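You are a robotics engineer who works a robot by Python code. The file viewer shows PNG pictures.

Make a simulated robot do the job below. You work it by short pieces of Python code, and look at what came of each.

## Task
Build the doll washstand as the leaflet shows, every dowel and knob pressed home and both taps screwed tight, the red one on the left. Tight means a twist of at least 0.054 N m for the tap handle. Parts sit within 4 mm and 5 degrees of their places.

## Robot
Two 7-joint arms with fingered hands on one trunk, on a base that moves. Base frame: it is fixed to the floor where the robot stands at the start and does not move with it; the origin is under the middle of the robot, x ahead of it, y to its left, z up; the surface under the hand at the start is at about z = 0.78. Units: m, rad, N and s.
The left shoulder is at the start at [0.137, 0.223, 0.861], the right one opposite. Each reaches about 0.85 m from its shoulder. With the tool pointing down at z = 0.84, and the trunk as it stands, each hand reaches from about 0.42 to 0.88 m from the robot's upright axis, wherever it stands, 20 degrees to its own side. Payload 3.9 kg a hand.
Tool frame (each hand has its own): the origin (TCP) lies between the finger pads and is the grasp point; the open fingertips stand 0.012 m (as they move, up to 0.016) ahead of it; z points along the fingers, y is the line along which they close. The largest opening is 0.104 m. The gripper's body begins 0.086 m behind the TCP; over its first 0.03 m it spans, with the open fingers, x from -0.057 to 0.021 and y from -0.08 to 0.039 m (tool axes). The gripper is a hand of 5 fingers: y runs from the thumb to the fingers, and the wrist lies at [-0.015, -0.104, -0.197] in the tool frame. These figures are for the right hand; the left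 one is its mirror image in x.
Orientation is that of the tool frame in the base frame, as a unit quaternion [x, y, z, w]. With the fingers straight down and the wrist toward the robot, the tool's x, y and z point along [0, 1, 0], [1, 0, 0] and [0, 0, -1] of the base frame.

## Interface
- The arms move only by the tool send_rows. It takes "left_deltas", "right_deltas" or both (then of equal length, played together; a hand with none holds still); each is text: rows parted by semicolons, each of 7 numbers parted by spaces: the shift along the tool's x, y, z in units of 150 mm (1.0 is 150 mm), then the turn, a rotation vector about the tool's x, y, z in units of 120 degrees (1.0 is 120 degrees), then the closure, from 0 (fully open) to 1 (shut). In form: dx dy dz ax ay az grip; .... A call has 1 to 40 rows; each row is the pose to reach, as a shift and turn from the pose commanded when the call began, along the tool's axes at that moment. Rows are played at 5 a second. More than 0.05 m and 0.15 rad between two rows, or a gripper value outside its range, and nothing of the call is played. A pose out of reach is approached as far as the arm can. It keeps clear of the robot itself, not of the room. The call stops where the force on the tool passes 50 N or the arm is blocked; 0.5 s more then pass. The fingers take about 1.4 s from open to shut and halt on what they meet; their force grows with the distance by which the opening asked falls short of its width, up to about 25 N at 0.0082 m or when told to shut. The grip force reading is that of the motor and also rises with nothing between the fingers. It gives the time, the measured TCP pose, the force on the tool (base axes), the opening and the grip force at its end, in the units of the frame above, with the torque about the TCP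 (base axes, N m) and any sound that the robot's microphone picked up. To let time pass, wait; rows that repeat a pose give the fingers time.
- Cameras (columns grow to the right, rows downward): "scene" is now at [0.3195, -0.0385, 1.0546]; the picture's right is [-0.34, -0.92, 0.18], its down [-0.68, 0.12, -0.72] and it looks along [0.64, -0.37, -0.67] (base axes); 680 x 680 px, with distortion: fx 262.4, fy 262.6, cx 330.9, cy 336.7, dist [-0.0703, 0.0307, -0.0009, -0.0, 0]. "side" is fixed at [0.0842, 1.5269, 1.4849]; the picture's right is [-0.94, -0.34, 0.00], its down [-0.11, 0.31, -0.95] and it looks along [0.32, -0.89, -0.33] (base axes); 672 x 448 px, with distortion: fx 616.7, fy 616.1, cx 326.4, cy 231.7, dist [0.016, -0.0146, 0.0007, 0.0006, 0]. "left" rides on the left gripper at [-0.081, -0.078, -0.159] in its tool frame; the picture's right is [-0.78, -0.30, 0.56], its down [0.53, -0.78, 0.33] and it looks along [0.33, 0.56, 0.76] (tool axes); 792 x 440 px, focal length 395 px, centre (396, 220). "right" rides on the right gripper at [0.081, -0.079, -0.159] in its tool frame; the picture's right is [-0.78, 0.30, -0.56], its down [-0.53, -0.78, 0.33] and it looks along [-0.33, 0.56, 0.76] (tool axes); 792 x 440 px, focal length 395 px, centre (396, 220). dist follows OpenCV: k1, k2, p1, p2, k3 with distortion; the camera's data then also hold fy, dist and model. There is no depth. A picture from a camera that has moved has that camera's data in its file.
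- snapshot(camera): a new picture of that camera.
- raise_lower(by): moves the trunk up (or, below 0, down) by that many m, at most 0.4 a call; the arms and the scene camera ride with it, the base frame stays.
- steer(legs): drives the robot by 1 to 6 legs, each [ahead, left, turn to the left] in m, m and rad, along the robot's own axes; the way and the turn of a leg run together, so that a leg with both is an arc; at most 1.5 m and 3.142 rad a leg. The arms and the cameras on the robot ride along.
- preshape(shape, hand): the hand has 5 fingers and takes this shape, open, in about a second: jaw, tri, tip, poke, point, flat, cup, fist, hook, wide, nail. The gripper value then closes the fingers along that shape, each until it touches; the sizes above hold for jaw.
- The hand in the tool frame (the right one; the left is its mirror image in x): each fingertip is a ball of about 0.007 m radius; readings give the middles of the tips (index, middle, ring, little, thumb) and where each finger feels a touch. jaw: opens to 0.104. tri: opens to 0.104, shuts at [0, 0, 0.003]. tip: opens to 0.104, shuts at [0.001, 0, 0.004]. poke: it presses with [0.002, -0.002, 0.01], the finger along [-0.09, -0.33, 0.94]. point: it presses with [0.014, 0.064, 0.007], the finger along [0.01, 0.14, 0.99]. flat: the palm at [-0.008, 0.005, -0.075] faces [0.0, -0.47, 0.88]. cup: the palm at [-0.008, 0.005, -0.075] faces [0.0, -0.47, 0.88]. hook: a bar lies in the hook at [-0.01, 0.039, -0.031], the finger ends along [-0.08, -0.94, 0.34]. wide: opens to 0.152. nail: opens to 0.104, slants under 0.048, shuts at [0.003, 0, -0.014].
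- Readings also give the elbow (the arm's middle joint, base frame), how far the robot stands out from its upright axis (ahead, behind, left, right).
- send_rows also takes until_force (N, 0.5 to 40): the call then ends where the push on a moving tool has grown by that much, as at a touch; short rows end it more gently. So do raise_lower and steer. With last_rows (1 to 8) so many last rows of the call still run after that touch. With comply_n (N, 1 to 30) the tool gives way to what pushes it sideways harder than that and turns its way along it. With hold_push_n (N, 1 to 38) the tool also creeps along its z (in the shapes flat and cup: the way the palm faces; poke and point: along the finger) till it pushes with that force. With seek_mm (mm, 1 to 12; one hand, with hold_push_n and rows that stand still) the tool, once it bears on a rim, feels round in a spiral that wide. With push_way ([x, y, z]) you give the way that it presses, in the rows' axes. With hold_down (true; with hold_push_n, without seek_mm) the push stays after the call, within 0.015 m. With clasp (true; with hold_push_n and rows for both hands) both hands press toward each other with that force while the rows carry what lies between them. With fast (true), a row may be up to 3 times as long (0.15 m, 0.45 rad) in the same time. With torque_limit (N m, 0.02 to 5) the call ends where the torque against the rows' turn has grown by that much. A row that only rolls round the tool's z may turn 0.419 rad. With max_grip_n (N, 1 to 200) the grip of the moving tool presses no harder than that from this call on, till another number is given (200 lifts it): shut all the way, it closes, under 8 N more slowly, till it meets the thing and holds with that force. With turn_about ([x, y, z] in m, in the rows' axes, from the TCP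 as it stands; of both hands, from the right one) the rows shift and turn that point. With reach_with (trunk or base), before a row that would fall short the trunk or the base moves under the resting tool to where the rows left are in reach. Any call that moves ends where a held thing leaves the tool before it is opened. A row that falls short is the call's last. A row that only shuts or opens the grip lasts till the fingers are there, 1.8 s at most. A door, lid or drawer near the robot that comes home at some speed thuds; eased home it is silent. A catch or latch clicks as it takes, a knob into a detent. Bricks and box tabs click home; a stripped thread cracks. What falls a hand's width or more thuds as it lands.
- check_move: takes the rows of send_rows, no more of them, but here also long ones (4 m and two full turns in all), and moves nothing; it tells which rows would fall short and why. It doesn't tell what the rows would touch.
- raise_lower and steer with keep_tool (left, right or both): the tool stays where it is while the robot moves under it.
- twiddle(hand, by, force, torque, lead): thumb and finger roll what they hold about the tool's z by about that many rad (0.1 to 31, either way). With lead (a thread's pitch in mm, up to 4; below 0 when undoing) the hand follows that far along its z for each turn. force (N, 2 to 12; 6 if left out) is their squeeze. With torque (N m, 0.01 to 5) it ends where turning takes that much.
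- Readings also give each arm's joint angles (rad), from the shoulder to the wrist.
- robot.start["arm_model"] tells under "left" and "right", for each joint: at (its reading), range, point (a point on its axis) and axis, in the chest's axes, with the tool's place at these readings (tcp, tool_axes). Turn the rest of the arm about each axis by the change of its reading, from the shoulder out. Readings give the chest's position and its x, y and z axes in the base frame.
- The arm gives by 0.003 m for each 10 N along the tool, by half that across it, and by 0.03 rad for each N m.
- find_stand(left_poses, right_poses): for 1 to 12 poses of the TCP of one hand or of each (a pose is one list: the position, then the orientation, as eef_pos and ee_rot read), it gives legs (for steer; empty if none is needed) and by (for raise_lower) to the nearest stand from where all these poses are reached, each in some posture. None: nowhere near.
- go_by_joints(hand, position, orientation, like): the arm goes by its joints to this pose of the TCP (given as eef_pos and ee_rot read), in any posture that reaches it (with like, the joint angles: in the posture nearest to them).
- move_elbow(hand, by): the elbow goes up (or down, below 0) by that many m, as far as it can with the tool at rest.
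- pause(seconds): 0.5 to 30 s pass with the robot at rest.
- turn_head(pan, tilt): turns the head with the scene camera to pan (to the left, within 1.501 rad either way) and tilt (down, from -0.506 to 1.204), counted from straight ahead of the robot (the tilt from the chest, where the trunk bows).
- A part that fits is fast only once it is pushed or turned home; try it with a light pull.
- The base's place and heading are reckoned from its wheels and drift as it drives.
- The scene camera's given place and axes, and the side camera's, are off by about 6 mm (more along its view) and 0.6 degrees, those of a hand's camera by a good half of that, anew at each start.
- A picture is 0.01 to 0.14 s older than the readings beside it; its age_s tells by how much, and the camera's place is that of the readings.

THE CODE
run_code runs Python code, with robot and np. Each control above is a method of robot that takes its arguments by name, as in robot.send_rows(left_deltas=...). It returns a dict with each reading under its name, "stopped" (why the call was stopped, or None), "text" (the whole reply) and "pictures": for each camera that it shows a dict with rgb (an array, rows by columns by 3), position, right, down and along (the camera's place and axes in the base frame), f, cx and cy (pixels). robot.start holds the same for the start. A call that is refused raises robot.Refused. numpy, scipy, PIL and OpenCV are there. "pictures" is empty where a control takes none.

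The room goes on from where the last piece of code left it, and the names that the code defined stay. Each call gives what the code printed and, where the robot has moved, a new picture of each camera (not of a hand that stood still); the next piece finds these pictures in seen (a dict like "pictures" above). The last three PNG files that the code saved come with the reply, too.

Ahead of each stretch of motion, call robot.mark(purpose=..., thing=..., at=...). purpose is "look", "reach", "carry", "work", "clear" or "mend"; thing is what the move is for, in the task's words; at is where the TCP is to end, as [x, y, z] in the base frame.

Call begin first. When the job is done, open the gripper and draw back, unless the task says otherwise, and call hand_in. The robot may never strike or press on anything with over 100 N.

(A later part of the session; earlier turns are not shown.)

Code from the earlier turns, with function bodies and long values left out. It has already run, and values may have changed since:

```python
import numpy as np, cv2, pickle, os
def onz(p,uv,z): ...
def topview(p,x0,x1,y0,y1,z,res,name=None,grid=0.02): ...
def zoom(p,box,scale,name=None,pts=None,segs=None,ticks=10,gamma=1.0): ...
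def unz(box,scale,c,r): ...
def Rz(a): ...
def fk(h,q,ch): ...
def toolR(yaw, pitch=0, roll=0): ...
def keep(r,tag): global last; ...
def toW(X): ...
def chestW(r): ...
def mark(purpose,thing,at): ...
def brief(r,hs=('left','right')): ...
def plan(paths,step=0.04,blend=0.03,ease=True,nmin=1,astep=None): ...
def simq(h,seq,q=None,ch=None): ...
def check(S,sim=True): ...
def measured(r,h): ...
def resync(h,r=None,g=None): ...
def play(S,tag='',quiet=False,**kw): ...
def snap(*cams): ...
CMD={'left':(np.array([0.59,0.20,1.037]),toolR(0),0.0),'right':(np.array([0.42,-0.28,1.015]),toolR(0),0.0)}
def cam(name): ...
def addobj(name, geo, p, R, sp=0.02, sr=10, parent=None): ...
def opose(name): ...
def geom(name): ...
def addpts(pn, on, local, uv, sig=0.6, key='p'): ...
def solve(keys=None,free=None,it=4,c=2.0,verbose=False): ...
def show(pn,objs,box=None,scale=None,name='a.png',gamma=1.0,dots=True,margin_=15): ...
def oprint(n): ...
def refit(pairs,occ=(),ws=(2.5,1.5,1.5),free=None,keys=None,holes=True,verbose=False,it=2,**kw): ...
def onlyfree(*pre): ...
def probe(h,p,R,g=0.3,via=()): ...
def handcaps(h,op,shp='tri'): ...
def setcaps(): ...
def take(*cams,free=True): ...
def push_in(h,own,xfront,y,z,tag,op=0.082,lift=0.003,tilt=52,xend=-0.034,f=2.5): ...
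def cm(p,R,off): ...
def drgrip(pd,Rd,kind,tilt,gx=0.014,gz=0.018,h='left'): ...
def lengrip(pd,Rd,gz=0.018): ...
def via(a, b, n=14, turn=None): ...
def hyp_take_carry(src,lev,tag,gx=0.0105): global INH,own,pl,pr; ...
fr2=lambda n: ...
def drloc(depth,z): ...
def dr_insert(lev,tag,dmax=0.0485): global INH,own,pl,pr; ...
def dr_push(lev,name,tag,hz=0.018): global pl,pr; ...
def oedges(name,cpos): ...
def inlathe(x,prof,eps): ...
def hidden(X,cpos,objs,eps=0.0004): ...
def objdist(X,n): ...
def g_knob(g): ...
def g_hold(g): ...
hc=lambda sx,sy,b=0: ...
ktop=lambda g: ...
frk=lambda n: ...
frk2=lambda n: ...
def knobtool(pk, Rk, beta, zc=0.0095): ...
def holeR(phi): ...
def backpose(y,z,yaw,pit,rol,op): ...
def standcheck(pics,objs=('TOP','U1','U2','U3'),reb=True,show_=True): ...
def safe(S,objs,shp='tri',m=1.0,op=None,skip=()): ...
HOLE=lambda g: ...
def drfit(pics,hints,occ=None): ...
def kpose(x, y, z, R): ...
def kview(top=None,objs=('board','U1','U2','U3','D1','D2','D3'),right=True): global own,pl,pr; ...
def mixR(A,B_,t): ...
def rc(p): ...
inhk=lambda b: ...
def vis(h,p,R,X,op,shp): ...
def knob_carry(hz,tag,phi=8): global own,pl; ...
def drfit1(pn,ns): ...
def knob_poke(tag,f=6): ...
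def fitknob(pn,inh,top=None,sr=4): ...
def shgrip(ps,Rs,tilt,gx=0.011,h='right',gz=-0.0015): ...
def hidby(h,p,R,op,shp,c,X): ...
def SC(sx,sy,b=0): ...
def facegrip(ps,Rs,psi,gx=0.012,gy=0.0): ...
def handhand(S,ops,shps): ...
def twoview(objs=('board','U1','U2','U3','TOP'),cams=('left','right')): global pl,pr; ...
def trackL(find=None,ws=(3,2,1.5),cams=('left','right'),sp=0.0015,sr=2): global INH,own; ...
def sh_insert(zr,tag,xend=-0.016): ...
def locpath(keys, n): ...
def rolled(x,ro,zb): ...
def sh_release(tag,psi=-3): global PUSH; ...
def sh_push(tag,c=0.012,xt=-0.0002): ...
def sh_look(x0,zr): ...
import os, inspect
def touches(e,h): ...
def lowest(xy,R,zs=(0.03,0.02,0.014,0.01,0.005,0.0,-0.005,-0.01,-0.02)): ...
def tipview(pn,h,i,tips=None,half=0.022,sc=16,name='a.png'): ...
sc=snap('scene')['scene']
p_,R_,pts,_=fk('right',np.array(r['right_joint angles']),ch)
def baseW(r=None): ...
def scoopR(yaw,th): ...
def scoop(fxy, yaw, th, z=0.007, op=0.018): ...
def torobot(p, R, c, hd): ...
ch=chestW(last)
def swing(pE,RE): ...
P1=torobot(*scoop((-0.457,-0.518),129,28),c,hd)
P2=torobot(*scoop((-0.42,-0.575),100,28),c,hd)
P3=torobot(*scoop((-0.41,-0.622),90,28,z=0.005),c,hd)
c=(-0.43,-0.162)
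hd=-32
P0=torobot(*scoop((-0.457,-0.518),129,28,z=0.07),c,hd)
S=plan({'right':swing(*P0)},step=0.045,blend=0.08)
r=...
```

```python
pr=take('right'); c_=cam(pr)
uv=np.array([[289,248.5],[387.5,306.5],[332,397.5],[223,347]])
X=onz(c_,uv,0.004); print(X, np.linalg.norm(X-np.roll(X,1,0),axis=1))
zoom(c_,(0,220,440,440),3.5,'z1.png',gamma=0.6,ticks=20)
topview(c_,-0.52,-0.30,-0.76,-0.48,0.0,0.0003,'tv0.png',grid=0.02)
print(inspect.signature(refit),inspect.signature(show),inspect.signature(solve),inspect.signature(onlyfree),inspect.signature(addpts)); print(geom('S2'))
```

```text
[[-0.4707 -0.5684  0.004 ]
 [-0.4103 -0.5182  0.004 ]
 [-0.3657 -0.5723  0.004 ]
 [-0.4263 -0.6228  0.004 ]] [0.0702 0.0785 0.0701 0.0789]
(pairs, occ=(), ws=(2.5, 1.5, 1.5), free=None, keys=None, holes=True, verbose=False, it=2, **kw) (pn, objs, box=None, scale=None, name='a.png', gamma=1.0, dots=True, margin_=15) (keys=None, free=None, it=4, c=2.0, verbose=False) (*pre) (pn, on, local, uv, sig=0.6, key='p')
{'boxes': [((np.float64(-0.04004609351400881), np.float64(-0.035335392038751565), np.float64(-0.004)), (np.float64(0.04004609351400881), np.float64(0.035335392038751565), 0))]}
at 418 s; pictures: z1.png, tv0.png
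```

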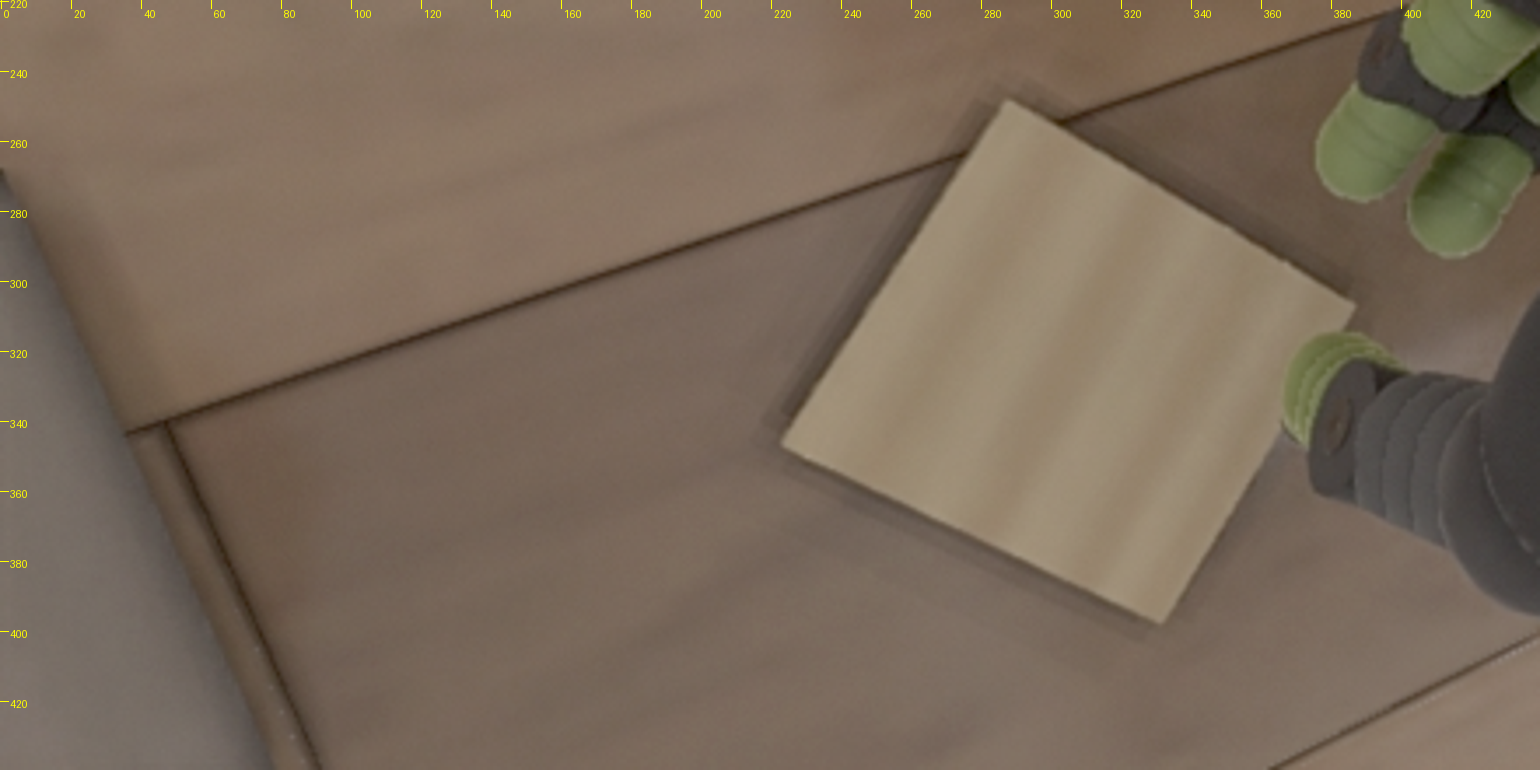

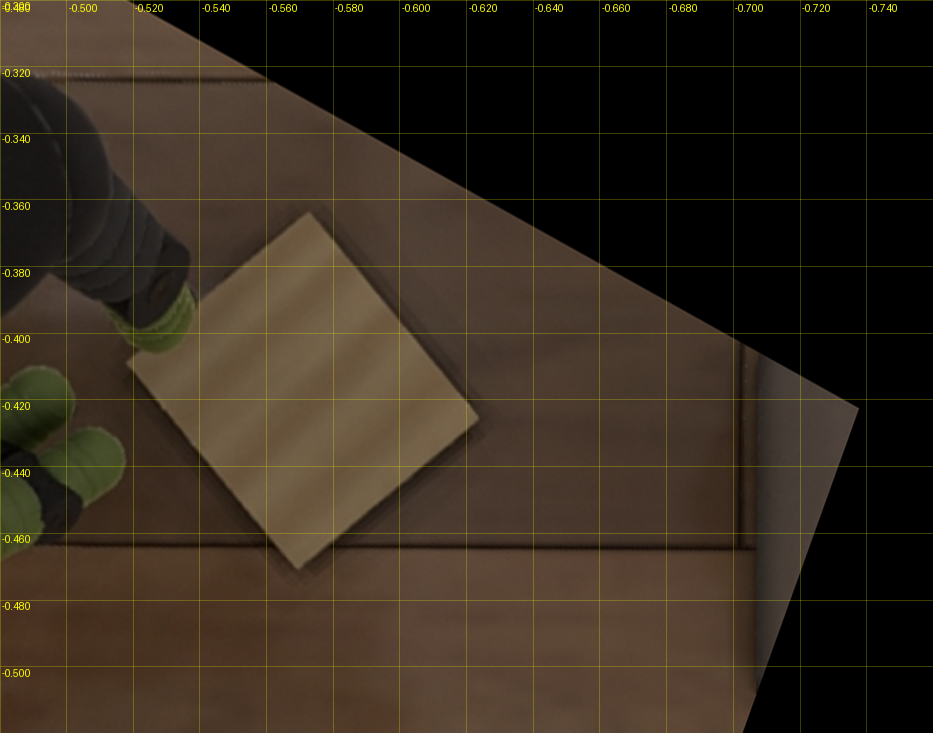

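```python
addobj('F1','shelf',X.mean(0)*[1,1,0]+[0,0,0.002],Rz(39.8),sp=0.01,sr=[0.3,0.3,5])
PRS=[(pr,'F1')]
addpts(pr,'F1',np.array([[-0.04005,0.03534,0],[0.04005,0.03534,0],[0.04005,-0.03534,0],[-0.04005,-0.03534,0]]),np.array([unz((0,220),3.5,*q) for q in [(1005,98),(1357,304),(1162,624),(779,443)]]),0.6) if False else None
refit(PRS,free=['obj:F1'],ws=(2.5,1.5)); oprint('F1'); show(pr,['F1'],name='s1.png')
YW=-0.708
for z in (0.007,0.002,0.0):
  for th in (28,32):
    P1=scoop((-0.449,-0.533),130,th,z); P3=scoop((-0.415,YW+0.0707+0.003),90,th,z)
    print(z,th,probe('right',*P3,0.83,via=[P1]))
for th in (28,34):
    p,R=scoop((-0.415,YW+0.0707+0.006),90,th); P_,rr,nm=handcaps('right',0.018,'tri'); Xw=P_@R.T+p
    print(th,{n:(round((Xw[nm==n,1]-rr[nm==n]).min()-YW,3),round((Xw[nm==n,2]-rr[nm==n]).min(),3)) for n in dict.fromkeys(nm)})
print(last['right_fingertips'])
```

```text
F1 [-417.8 -570.8    2. ] rpy [ 0.01  0.   39.52] sd [2.55 0.19 4.35] [0.3  0.29 0.19]
s1.png box (207, 231, 402, 412) scale 5.525
0.007 28 every row is in reach
0.007 32 every row is in reach
0.002 28 every row is in reach
0.002 32 every row is in reach
0.0 28 every row is in reach
0.0 32 every row is in reach
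28 {np.str_('thumb'): (np.float64(0.039), np.float64(0.015)), np.str_('thumb2'): (np.float64(0.036), np.float64(0.037)), np.str_('thumb3'): (np.float64(0.043), np.float64(0.065)), np.str_('i1'): (np.float64(0.069), np.float64(-0.0)), np.str_('i2'): (np.float64(0.085), np.float64(0.006)), np.str_('i3'): (np.float64(0.103), np.float64(0.022)), np.str_('palm'): (np.float64(0.063), np.float64(0.061)), np.str_('m1'): (np.float64(0.069), np.float64(-0.0)), np.str_('m2'): (np.float64(0.085), np.float64(0.006)), np.str_('m3'): (np.float64(0.103), np.float64(0.022)), np.str_('r1'): (np.float64(0.073), np.float64(0.047)), np.str_('r2'): (np.float64(0.072), np.float64(0.033)), np.str_('r3'): (np.float64(0.09), np.float64(0.032)), np.str_('l1'): (np.float64(0.077), np.float64(0.054)), np.str_('l2'): (np.float64(0.076), np.float64(0.041)), np.str_('l3'): (np.float64(0.095), np.float64(0.04)), np.str_('wrist'): (np.float64(0.025), np.float64(0.138)), np.str_('cam'): (np.float64(0.046), np.float64(0.182)), np.str_('camarm'): (np.float64(0.062), np.float64(0.177))}
34 {np.str_('thumb'): (np.float64(0.042), np.float64(0.018)), np.str_('thumb2'): (np.float64(0.041), np.float64(0.04)), np.str_('thumb3'): (np.float64(0.051), np.float64(0.067)), np.str_('i1'): (np.float64(0.069), np.float64(-0.0)), np.str_('i2'): (np.float64(0.085), np.float64(0.004)), np.str_('i3'): (np.float64(0.105), np.float64(0.018)), np.str_('palm'): (np.float64(0.079), np.float64(0.056)), np.str_('m1'): (np.float64(0.069), np.float64(-0.0)), np.str_('m2'): (np.float64(0.085), np.float64(0.004)), np.str_('m3'): (np.float64(0.105), np.float64(0.018)), np.str_('r1'): (np.float64(0.078), np.float64(0.046)), np.str_('r2'): (np.float64(0.077), np.float64(0.03)), np.str_('r3'): (np.float64(0.094), np.float64(0.029)), np.str_('l1'):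 (np.float64(0.082), np.float64(0.053)), np.str_('l2'): (np.float64(0.081), np.float64(0.038)), np.str_('l3'): (np.float64(0.099), np.float64(0.037)), np.str_('wrist'): (np.float64(0.049), np.float64(0.137)), np.str_('cam'): (np.float64(0.067), np.float64(0.182)), np.str_('camarm'): (np.float64(0.083), np.float64(0.177))}
[[0.0082, 0.0156, 0.0037], [-0.0093, 0.0172, 0.0041], [-0.0247, -0.0066, -0.055], [-0.0361, -0.0079, -0.0615], [-0.0007, -0.0168, 0.0021]]
at 418 s; pictures: scene, side, s1.png
```

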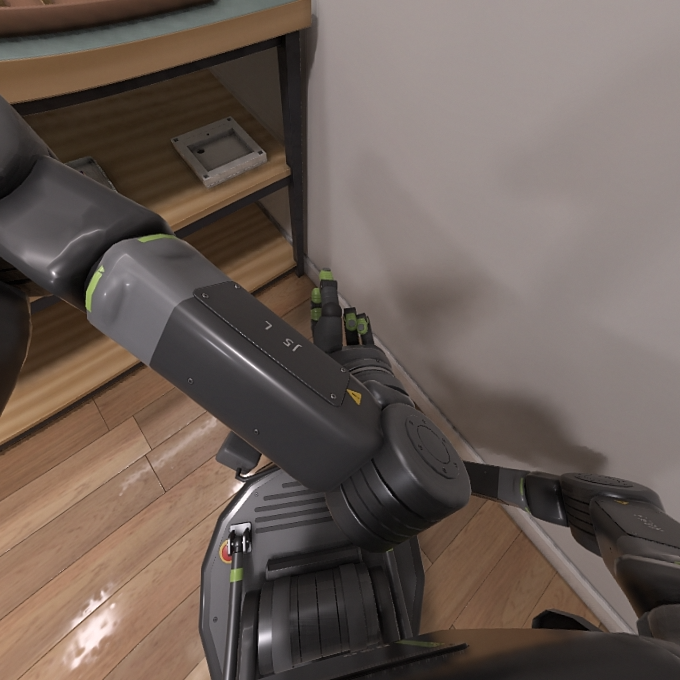

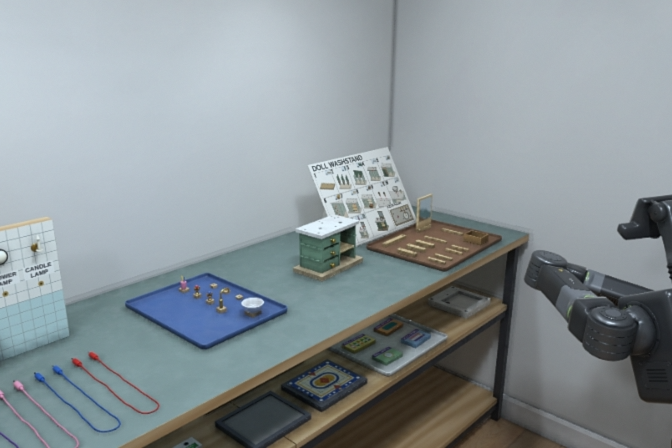

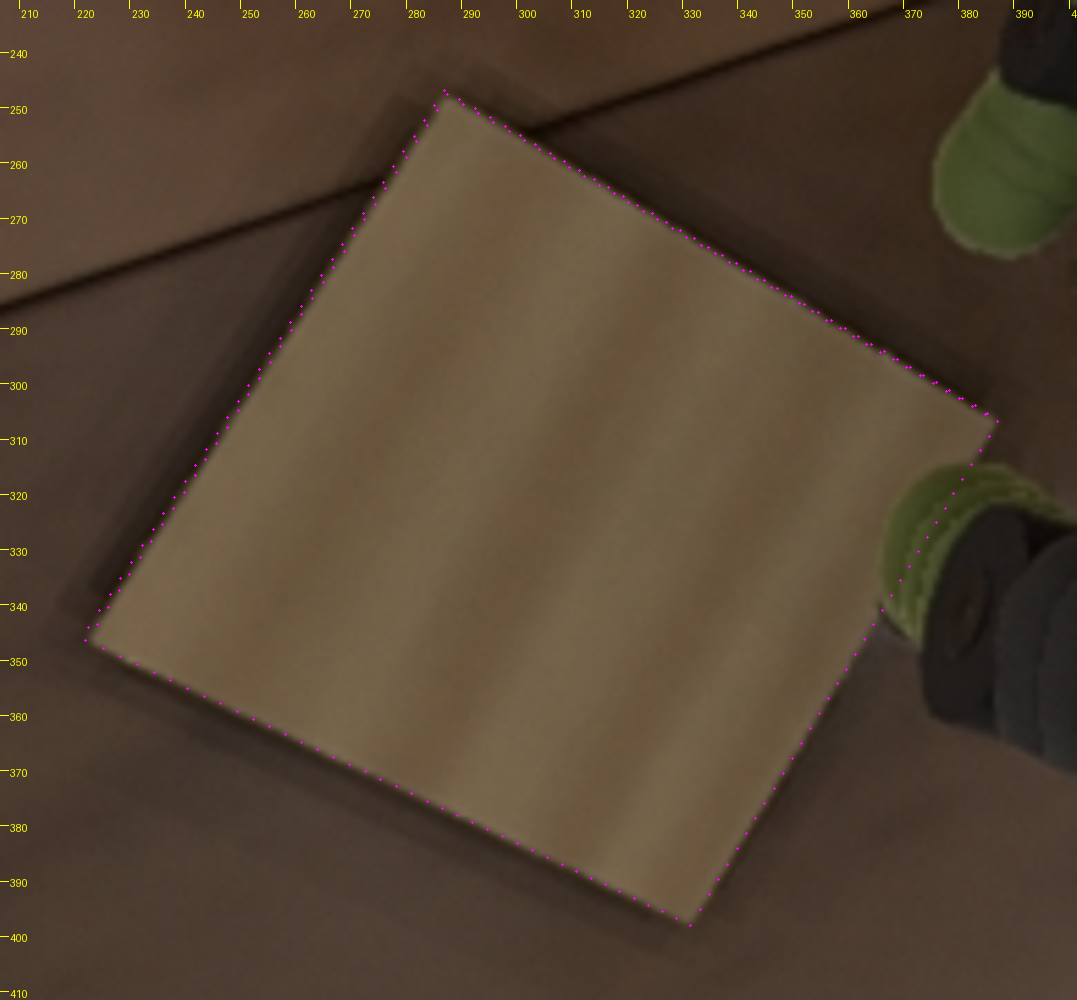

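```python
pF,RF=opose('F1'); nrm=RF[:,1]; f0=pF+nrm*(0.0353+0.014)+RF[:,0]*0.002
G=CMD['right'][2]; print(G,f0)
Pa=scoop(f0[:2],129.5,26,0.016); Pb=scoop(f0[:2],129.5,26,-0.001)
mark('mend','shelf on the floor',Pb[0])
r=play(plan({'right':[(*Pa,0.83)]},step=0.025),'fl near')
S=plan({'right':[(*Pb,0.83)]},step=0.002,ease=False)
r=play(S,'fl touch',until_force=2.5)
def fing(h='right',r=None):
    r=r or last; p,R=measured(r,h); f=np.array(r[h+'_fingertips']); t=touches(r,h) or [None]*5
    for i in (0,1,4): print('  ','imrlt'[i],np.round((p+R@f[i])*1000,1),'tool',np.round(f[i]*1000,1),'touch-mid W',None if t[i] is None else np.round(R@(np.array(t[i])-f[i])*1000,1))
fing()
```

```text
0.83 [-0.4476 -0.5315  0.002 ]
t=419.8 stopped=None
  right [-0.4393 -0.5409  0.0274] yaw 129.56 z [ 0.2789 -0.34   -0.8981] F [0.6 0.4 0.4] M [ 0.02 -0.   -0.03] open 0.0209 gf 0.1 
     q [0.609, 0.604, -1.538, 0.922, 0.813, -0.375, -2.033] elb [-0.486 -0.585  0.544]
  | right joints allow a turn about the tool's z of: [0.175, -0.698]
  meas-cmd right [0.1 0.5 1.1] [-0.12  0.    0.02]
t=421.8 stopped=stopped in row 7 (right hand): the force on the tool changed by as much as was asked; the commanded pose now lies on the row's line, as far along as the tool got
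  right [-0.4408 -0.5405  0.0182] yaw 129.56 z [ 0.2781 -0.3385 -0.8989] F [-0.8  2.6  3.9] M [ 0.04  0.03 -0.03] open 0.0205 gf 0.0 
     q [0.618, 0.56, -1.567, 0.833, 0.906, -0.335, -2.108] elb [-0.475 -0.574  0.539]
  | right_touch: [[0.0054, 0.0151, 0.0113], -, -, -, -]
  | right joints allow a turn about the tool's z of: [0.175, -0.698]
  | stopped in row 7 (right hand): the force on the tool changed by as much as was asked; the commanded pose now lies on the row's line, as far along as the tool got
  meas-cmd right [0. 0. 0.] [0. 0. 0.]
   i [-455.5 -536.9    8.3] tool [ 9.1 15.2  3.6] touch-mid W [ 5.1 -0.3 -6.9]
   m [-441.5 -524.4    8.8] tool [-9.7 15.6  2.8] touch-mid W None
   t [-430.  -552.4   23.7] tool [ -0.7 -16.8   2.1] touch-mid W None
at 422 s; pictures: scene, right, side
```

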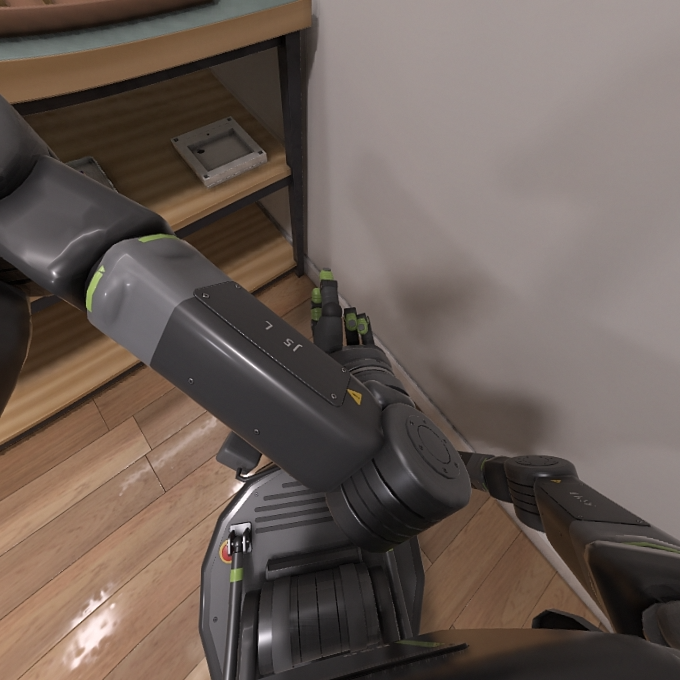

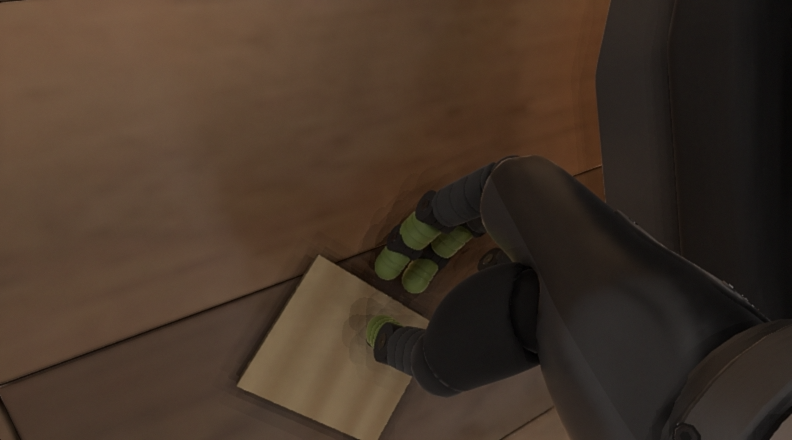

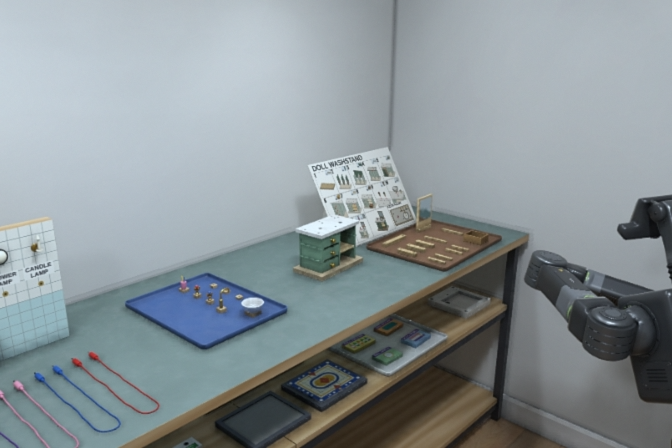

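```python
def arcpush(pF,yaw0,Rr,dang,n,th0,th1,z,off=0.002,gap=0.0055):
    out=[]; ex=Rz(yaw0)[:,0]; C=pF-ex*Rr
    for t in np.arange(0,n+1)/n:
        M=Rz(-dang*t); f=C+M@(pF+Rz(yaw0)@np.array([off,0.0353+gap,0])-C); th=th0+(th1-th0)*t
        out.append((*scoop(f[:2],yaw0+90-dang*t,th,z(th)),0.83))
    return out
ZF=0.0014
zf=lambda th: ZF+0.0078*np.cos(np.radians(th))+0.0012
W1=arcpush(pF,39.5,0.125,26,8,27,34,zf,off=0.004)
S=plan({'right':W1},step=0.008,blend=0.003)
if check(S):
    mark('mend','shelf on the floor',W1[-1][0])
    r=play(S,'fl push1',until_force=7); fing()
    pr=take('right'); zoom(cam(pr),(60,180,520,440),3.2,'z1.png',gamma=0.6,ticks=20)
```

```text
right 20 rows; sim err 0.0002 margin 0.73 elbow zmin 0.53 q end [ 0.61  0.52 -1.33  0.76  0.8  -0.33 -1.76] elb [-0.47 -0.57  0.53]
every row is in reach
t=426.2 stopped=None
  right [-0.3947 -0.5927  0.0202] yaw 103.83 z [ 0.1316 -0.542  -0.83  ] F [0.1 0.3 1.4] M [0.04 0.05 0.04] open 0.0176 gf 0.1 
     q [0.614, 0.536, -1.333, 0.785, 0.78, -0.344, -1.74] elb [-0.469 -0.571  0.536]
  | right_touch: [-, [-0.0088, 0.0357, 0.0009], -, -, -]
  | right joints allow a turn about the tool's z of: [1.222, -1.047]
  meas-cmd right [ 1.  -1.2 -0.9] [0.08 0.11 0.27]
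   i [-406.4 -584.5    7.8] tool [ 9.4 15.8  4.3] touch-mid W None
   m [-388.  -579.3    9.2] tool [-9.7 15.6  2.8] touch-mid W [-5.1 17.  -9.6]
   t [-390.5 -607.4   27.5] tool [ -0.6 -16.8   2.5] touch-mid W None
at 426 s; pictures: scene, right, side, z1.png
```

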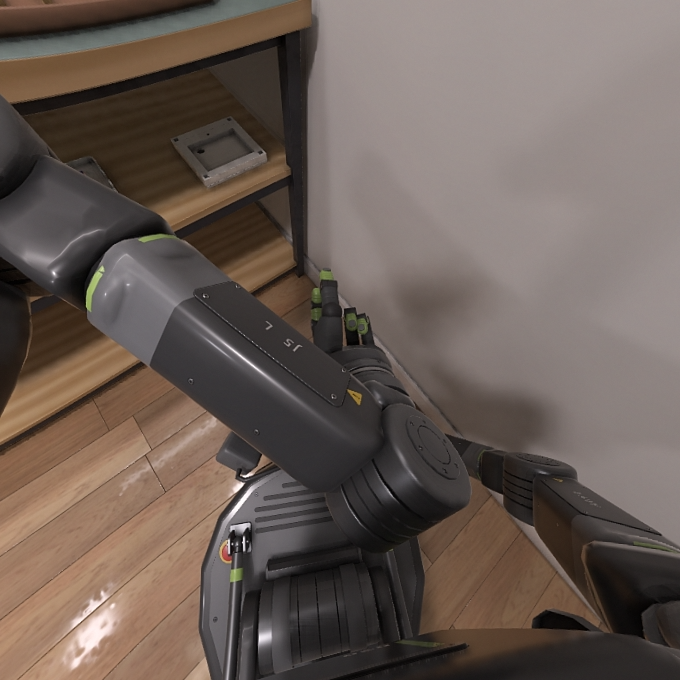

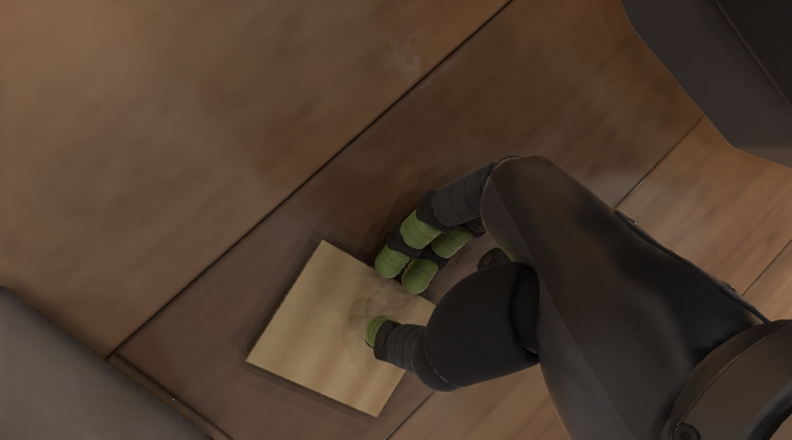

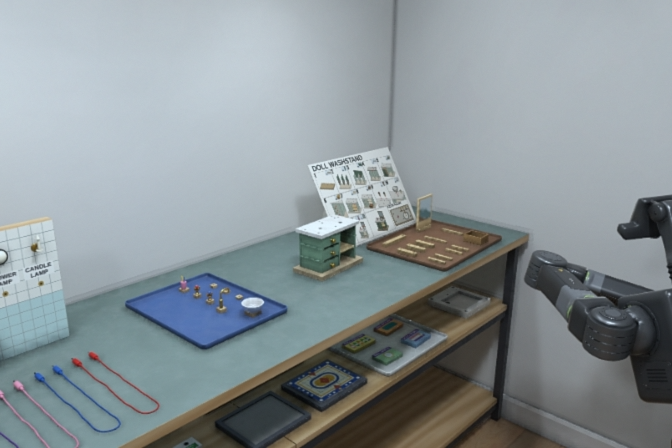

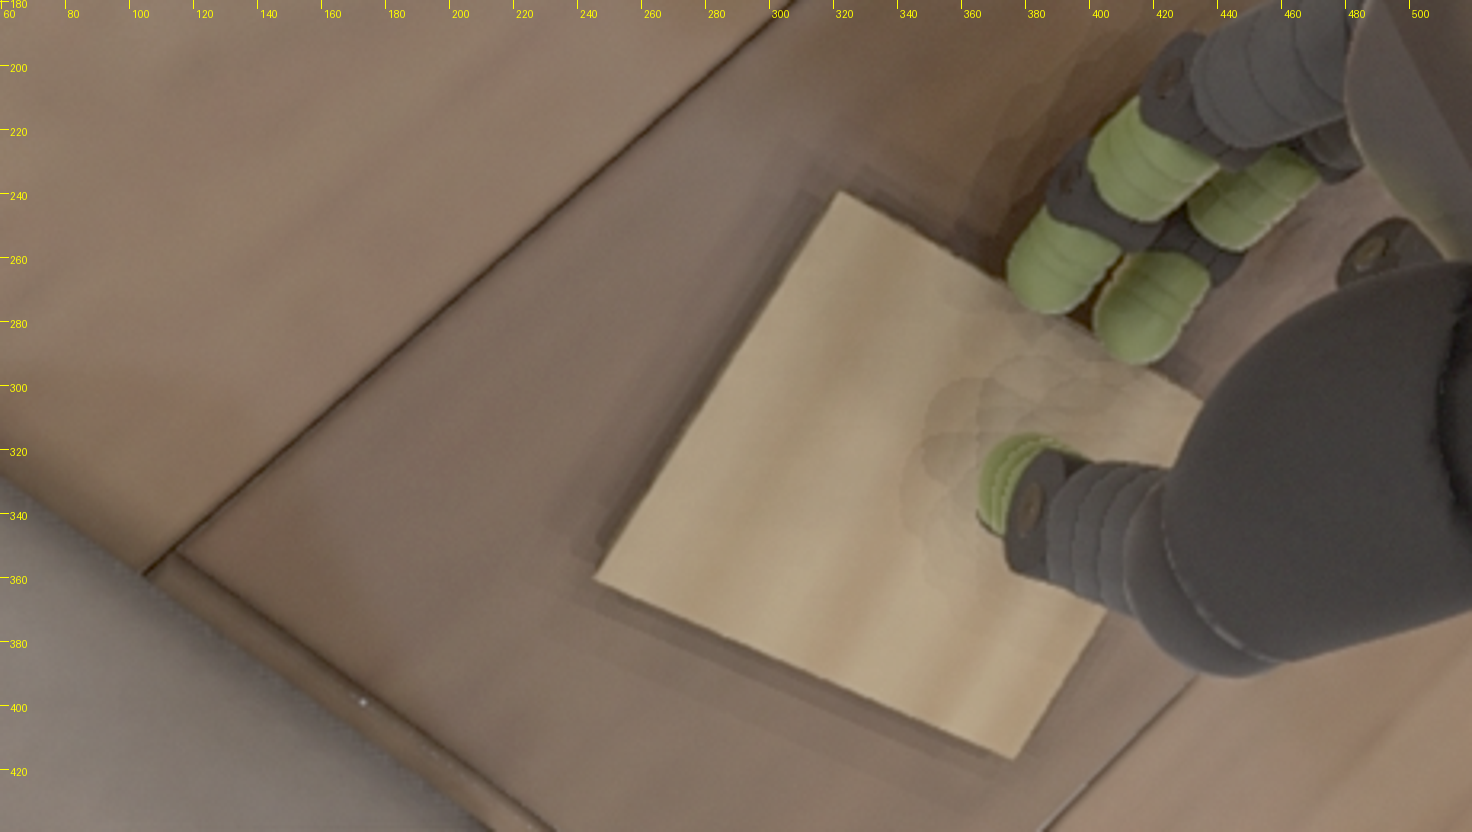

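```python
c_=cam(pr); Xc=onz(c_,[unz((60,180),3.2,*q) for q in [(840,190),(594,578),(1017,759)]],0.003); print(Xc)
ex=Xc[2]-Xc[1]; yaw=np.degrees(np.arctan2(ex[1],ex[0])); ctr=(Xc[0]+Xc[2])/2; print(yaw,ctr,np.linalg.norm(ex),np.linalg.norm(Xc[0]-Xc[1]))
wl=onz(c_,[unz((60,180),3.2,*q) for q in [(0,468),(143,575),(492,830)]],0.0); print(wl)
YW=wl[1:,1].mean(); wyaw=np.degrees(np.arctan2(wl[2,1]-wl[0,1],wl[2,0]-wl[0,0])); print(YW,wyaw)
rem=ctr[1]-(YW+0.0353); dang=yaw+0.6; Rr=rem/np.sin(np.radians(dang)); print(rem,Rr)
zf2=lambda th: 0.0+max(0.0078*np.cos(np.radians(th)),0.0159*np.sin(np.radians(th))-0.0081*np.cos(np.radians(th))+0.0069)+0.0012
W2=arcpush(ctr,yaw,Rr,dang,6,33,26,zf2,off=0.002,gap=0.0055)
pE,RE,_=W2[-1]; nW=Rz(-0.6)[:,1]
W2.append((pE-nW*0.006,RE,0.83))
S=plan({'right':W2[1:]},step=0.005,blend=0.002)
print(check(S),pE)
```

```text
[[-0.4383 -0.5998  0.003 ]
 [-0.4197 -0.6679  0.003 ]
 [-0.3419 -0.6469  0.003 ]]
15.1525124657802 [-0.3901 -0.6233  0.003 ] 0.08062273148906157 0.07062256618712881
[[-0.4885 -0.7068  0.    ]
 [-0.4652 -0.7074  0.    ]
 [-0.3999 -0.7085  0.    ]]
-0.7079784906099371 -1.152960450093454
0.049343953871632595 0.1817572988107829
right 20 rows; sim err 0.0001 margin 0.23 elbow zmin 0.52 q end [ 0.74  0.39 -1.08  0.27  1.73 -0.53 -2.73] elb [-0.41 -0.56  0.52]
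every row is in reach
True [-0.3815 -0.6447  0.0186]
at 426 s; pictures: scene, side
```

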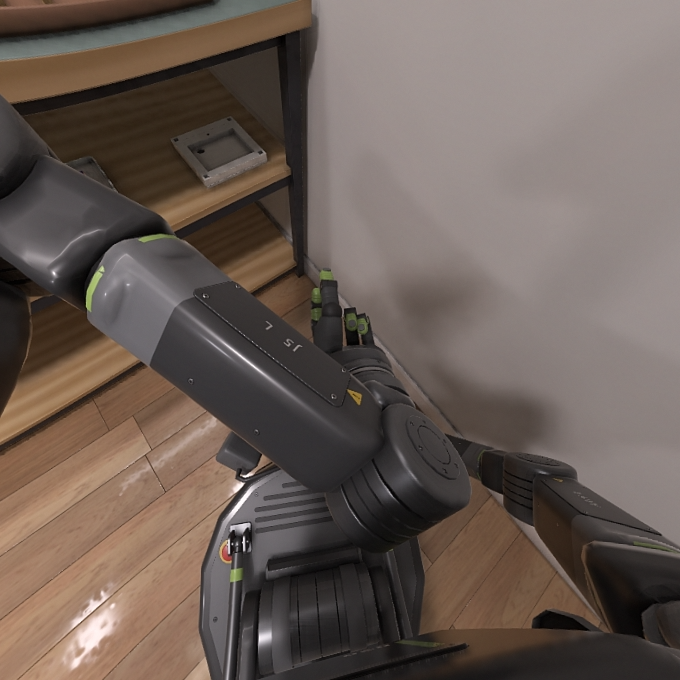

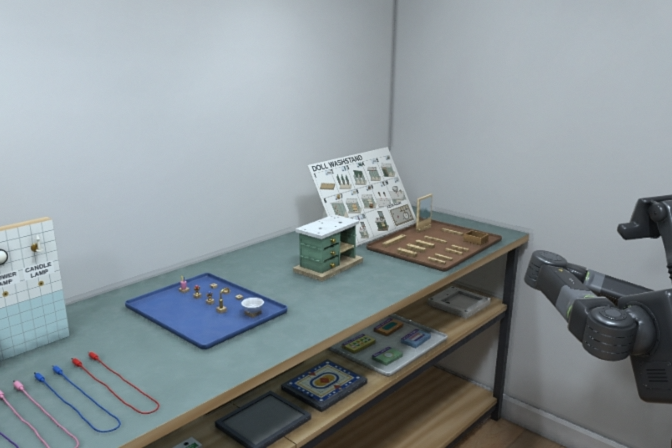

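```python
def liftpath(xf,phis,s_of,th_of,op=0.018,yaw=89.2):
    n=Rz(yaw-90)[:,1]; O=np.array([xf,YW,0.0]); out=[]
    for ph in phis:
        s,off=s_of(ph); a=np.radians(ph); u=n*np.cos(a)+np.array([0,0,np.sin(a)]); w=-n*np.sin(a)+np.array([0,0,np.cos(a)])
        f=O+n*0.004*np.sin(a)+u*s+w*off
        out.append((*scoop(f[:2],yaw,th_of(ph),f[2],op),0.83))
    return out
LP=liftpath(-0.381,np.linspace(0,55,12),lambda ph:(0.0707+0.003,0.007-0.012*ph/55),lambda ph:26+ph*0.3)
ch=chestW(last)
for d in [(0,0),(0,-0.03),(0.02,-0.03),(0.04,-0.03),(-0.02,-0.035),(0.03,-0.045)]:
    ch2=(ch[0]+np.array([*d,0]),ch[1]); seq=[(p+np.array([*d,0])*(1-t),R,g) for t,(p,R,g) in zip(np.linspace(0,1,len(S['right'])),S['right'])]+LP
    o=simq('right',seq,ch=ch2); k=len(S['right'])
    print(d,'wall q',np.round(o[k][0],2),'top q',np.round(o[-1][0],2),'elb y',np.round(min(x[2][1] for x in o),3),'wr y',np.round(min(x[3][1] for x in o),3),'err %.4f'%max(x[1] for x in o))
```

```text
(0, 0) wall q [ 0.74  0.38 -1.08  0.26  1.73 -0.53 -2.72] top q [ 0.66  0.69 -1.29  1.    0.51 -0.48 -1.24] elb y -0.616 wr y -0.658 err 0.0001
(0, -0.03) wall q [ 0.69  0.46 -1.2   0.51  1.57 -0.45 -2.41] top q [ 0.6   0.67 -1.23  1.07  0.39 -0.54 -1.16] elb y -0.634 wr y -0.658 err 0.0002
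(0.02, -0.03) wall q [ 0.66  0.48 -1.19  0.53  1.6  -0.43 -2.44] top q [ 0.54  0.69 -1.18  1.08  0.35 -0.52 -1.17] elb y -0.633 wr y -0.658 err 0.0002
(0.04, -0.03) wall q [ 0.62  0.51 -1.18  0.54  1.64 -0.41 -2.49] top q [ 0.48  0.7  -1.12  1.08  0.33 -0.5  -1.18] elb y -0.632 wr y -0.658 err 0.0002
(-0.02, -0.035) wall q [ 0.72  0.43 -1.22  0.5   1.53 -0.46 -2.35] top q [ 0.64  0.65 -1.28  1.06  0.4  -0.57 -1.14] elb y -0.639 wr y -0.658 err 0.0002
(0.03, -0.045) wall q [ 0.63  0.51 -1.23  0.6   1.55 -0.39 -2.34] top q [ 0.48  0.68 -1.13  1.11  0.29 -0.53 -1.14] elb y -0.641 wr y -0.659 err 0.0002
at 426 s; pictures: none, as the robot has not moved
```

```python
mark('mend','shelf on the floor',pE)
r=play(S,'fl push2',until_force=6); fing()
pr=take('right'); zoom(cam(pr),(160,180,520,440),4,'z1.png',gamma=0.6,ticks=20)
```

```text
t=430.2 stopped=stopped in row 17 (right hand): the force on the tool changed by as much as was asked; the commanded pose now lies on the row's line, as far along as the tool got
  right [-0.3827 -0.638   0.0179] yaw 91.16 z [ 0.0136 -0.4461 -0.8949] F [ 0.9 -0.2  2.6] M [ 0.03  0.02 -0.01] open 0.0166 gf 0.2 
     q [0.698, 0.471, -1.168, 0.485, 1.6, -0.469, -2.506] elb [-0.436 -0.572  0.53 ]
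  | right_touch: [[0.0047, 0.0169, 0.0124], -, -, -, -]
  | right joints allow a turn about the tool's z of: [0.698, -0.524]
  | stopped in row 17 (right hand): the force on the tool changed by as much as was asked; the commanded pose now lies on the row's line, as far along as the tool got
  meas-cmd right [0. 0. 0.] [0. 0. 0.]
   i [-392.  -626.1    7. ] tool [ 9.1 15.7  4.3] touch-mid W [ 4.5 -2.4 -7.8]
   m [-373.9 -625.1    7.5] tool [-9.  16.   3.7] touch-mid W None
   t [-381.7 -654.1   23.2] tool [ -0.6 -16.8   2.5] touch-mid W None
at 430 s; pictures: scene, right, side, z1.png
```

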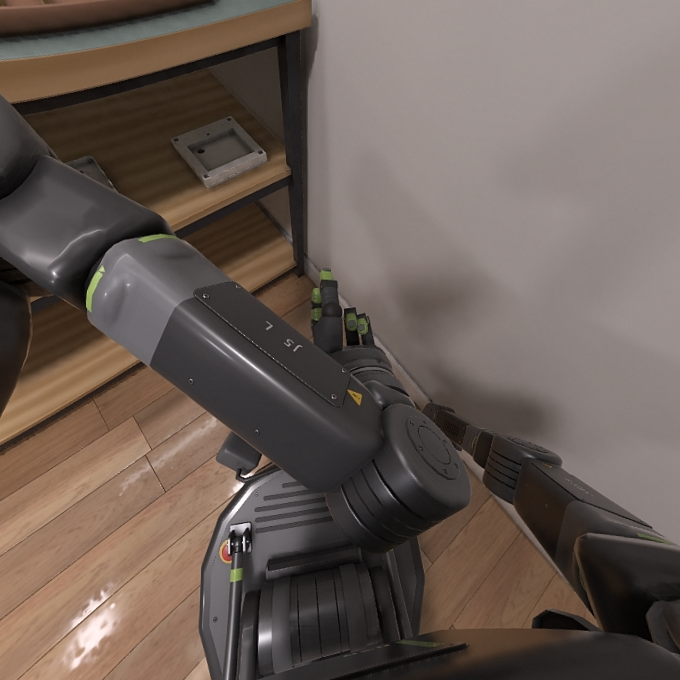

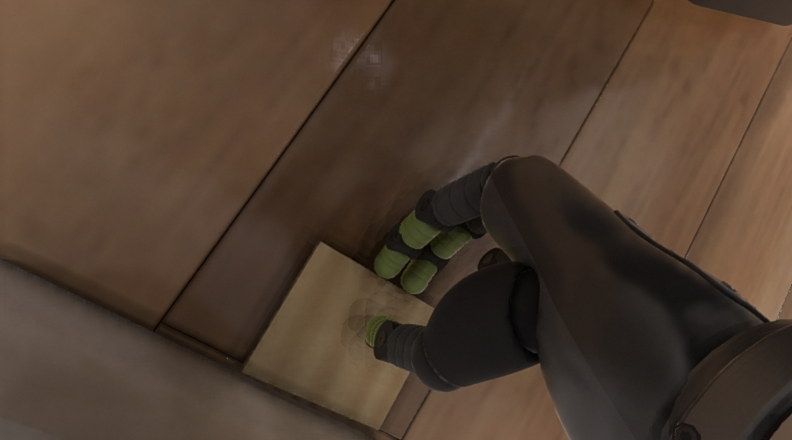

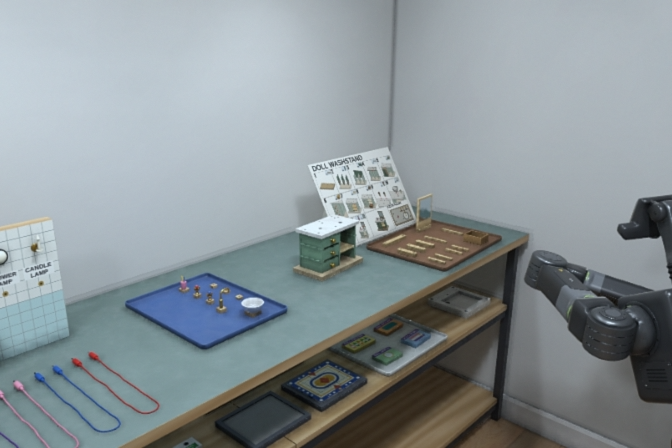

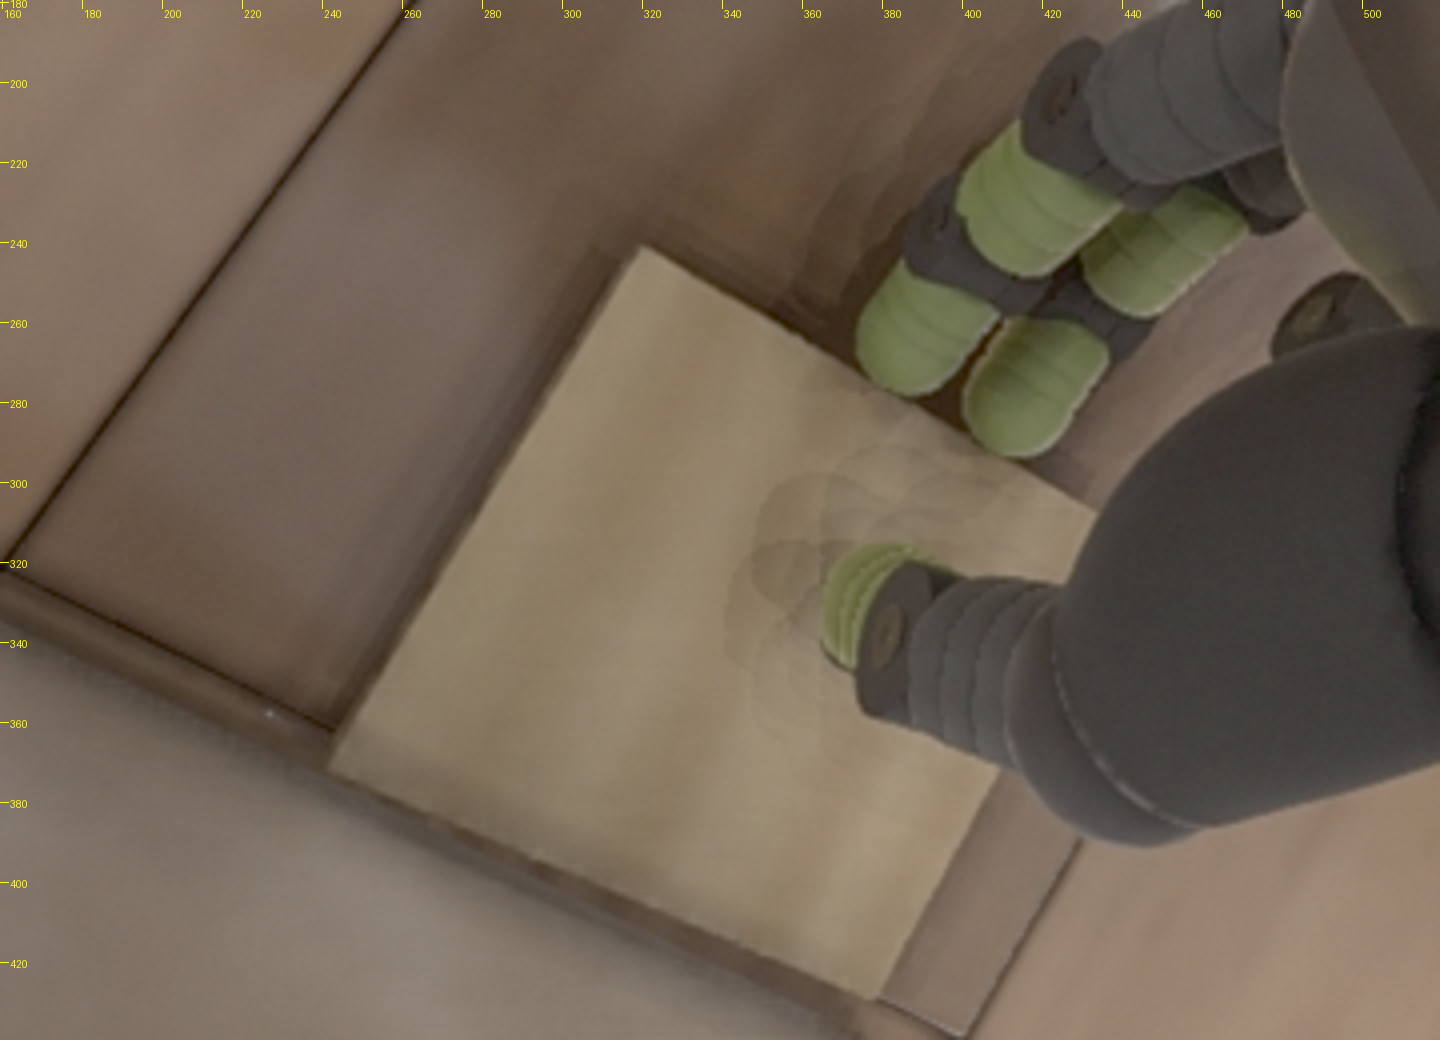

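```python
p,R,g=CMD['right']
Pq=scoop((-0.3825,-0.6375),89.2,26.5,0.0078)
S=plan({'right':[(*Pq,0.83)]},step=0.0012,ease=False)
print(len(S['right']),Pq[0]-p)
mark('mend','shelf on the floor',Pq[0])
r=play(S,'fl wedge',until_force=9); fing()
pr=take('right'); zoom(cam(pr),(230,200,470,440),5,'z1.png',gamma=0.6,ticks=20)
```

```text
11 [ 0.     -0.0122  0.0004]
t=431.8 stopped=stopped in row 6 (right hand): the force on the tool changed by as much as was asked; the commanded pose now lies on the row's line, as far along as the tool got
  right [-0.3821 -0.6375  0.0181] yaw 90.20 z [ 0.0004 -0.44   -0.898 ] F [-0.6 -1.1  2.5] M [0.01 0.02 0.  ] open 0.0178 gf 0.1 
     q [0.702, 0.463, -1.152, 0.466, 1.613, -0.487, -2.515] elb [-0.436 -0.568  0.527]
  | right_touch: [[0.0036, 0.017, 0.0112], -, -, -, -]
  | right joints allow a turn about the tool's z of: [0.698, -0.524]
  | stopped in row 6 (right hand): the force on the tool changed by as much as was asked; the commanded pose now lies on the row's line, as far along as the tool got
  meas-cmd right [0. 0. 0.] [0. 0. 0.]
   i [-389.7 -623.7    7.6] tool [ 7.5 17.   3.4] touch-mid W [ 3.9 -3.4 -7. ]
   m [-373.2 -624.7    7.7] tool [-9.  16.   3.7] touch-mid W None
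   t [-381.5 -653.7   23.2] tool [ -0.6 -16.8   2.5] touch-mid W None
at 432 s; pictures: scene, side, z1.png
```

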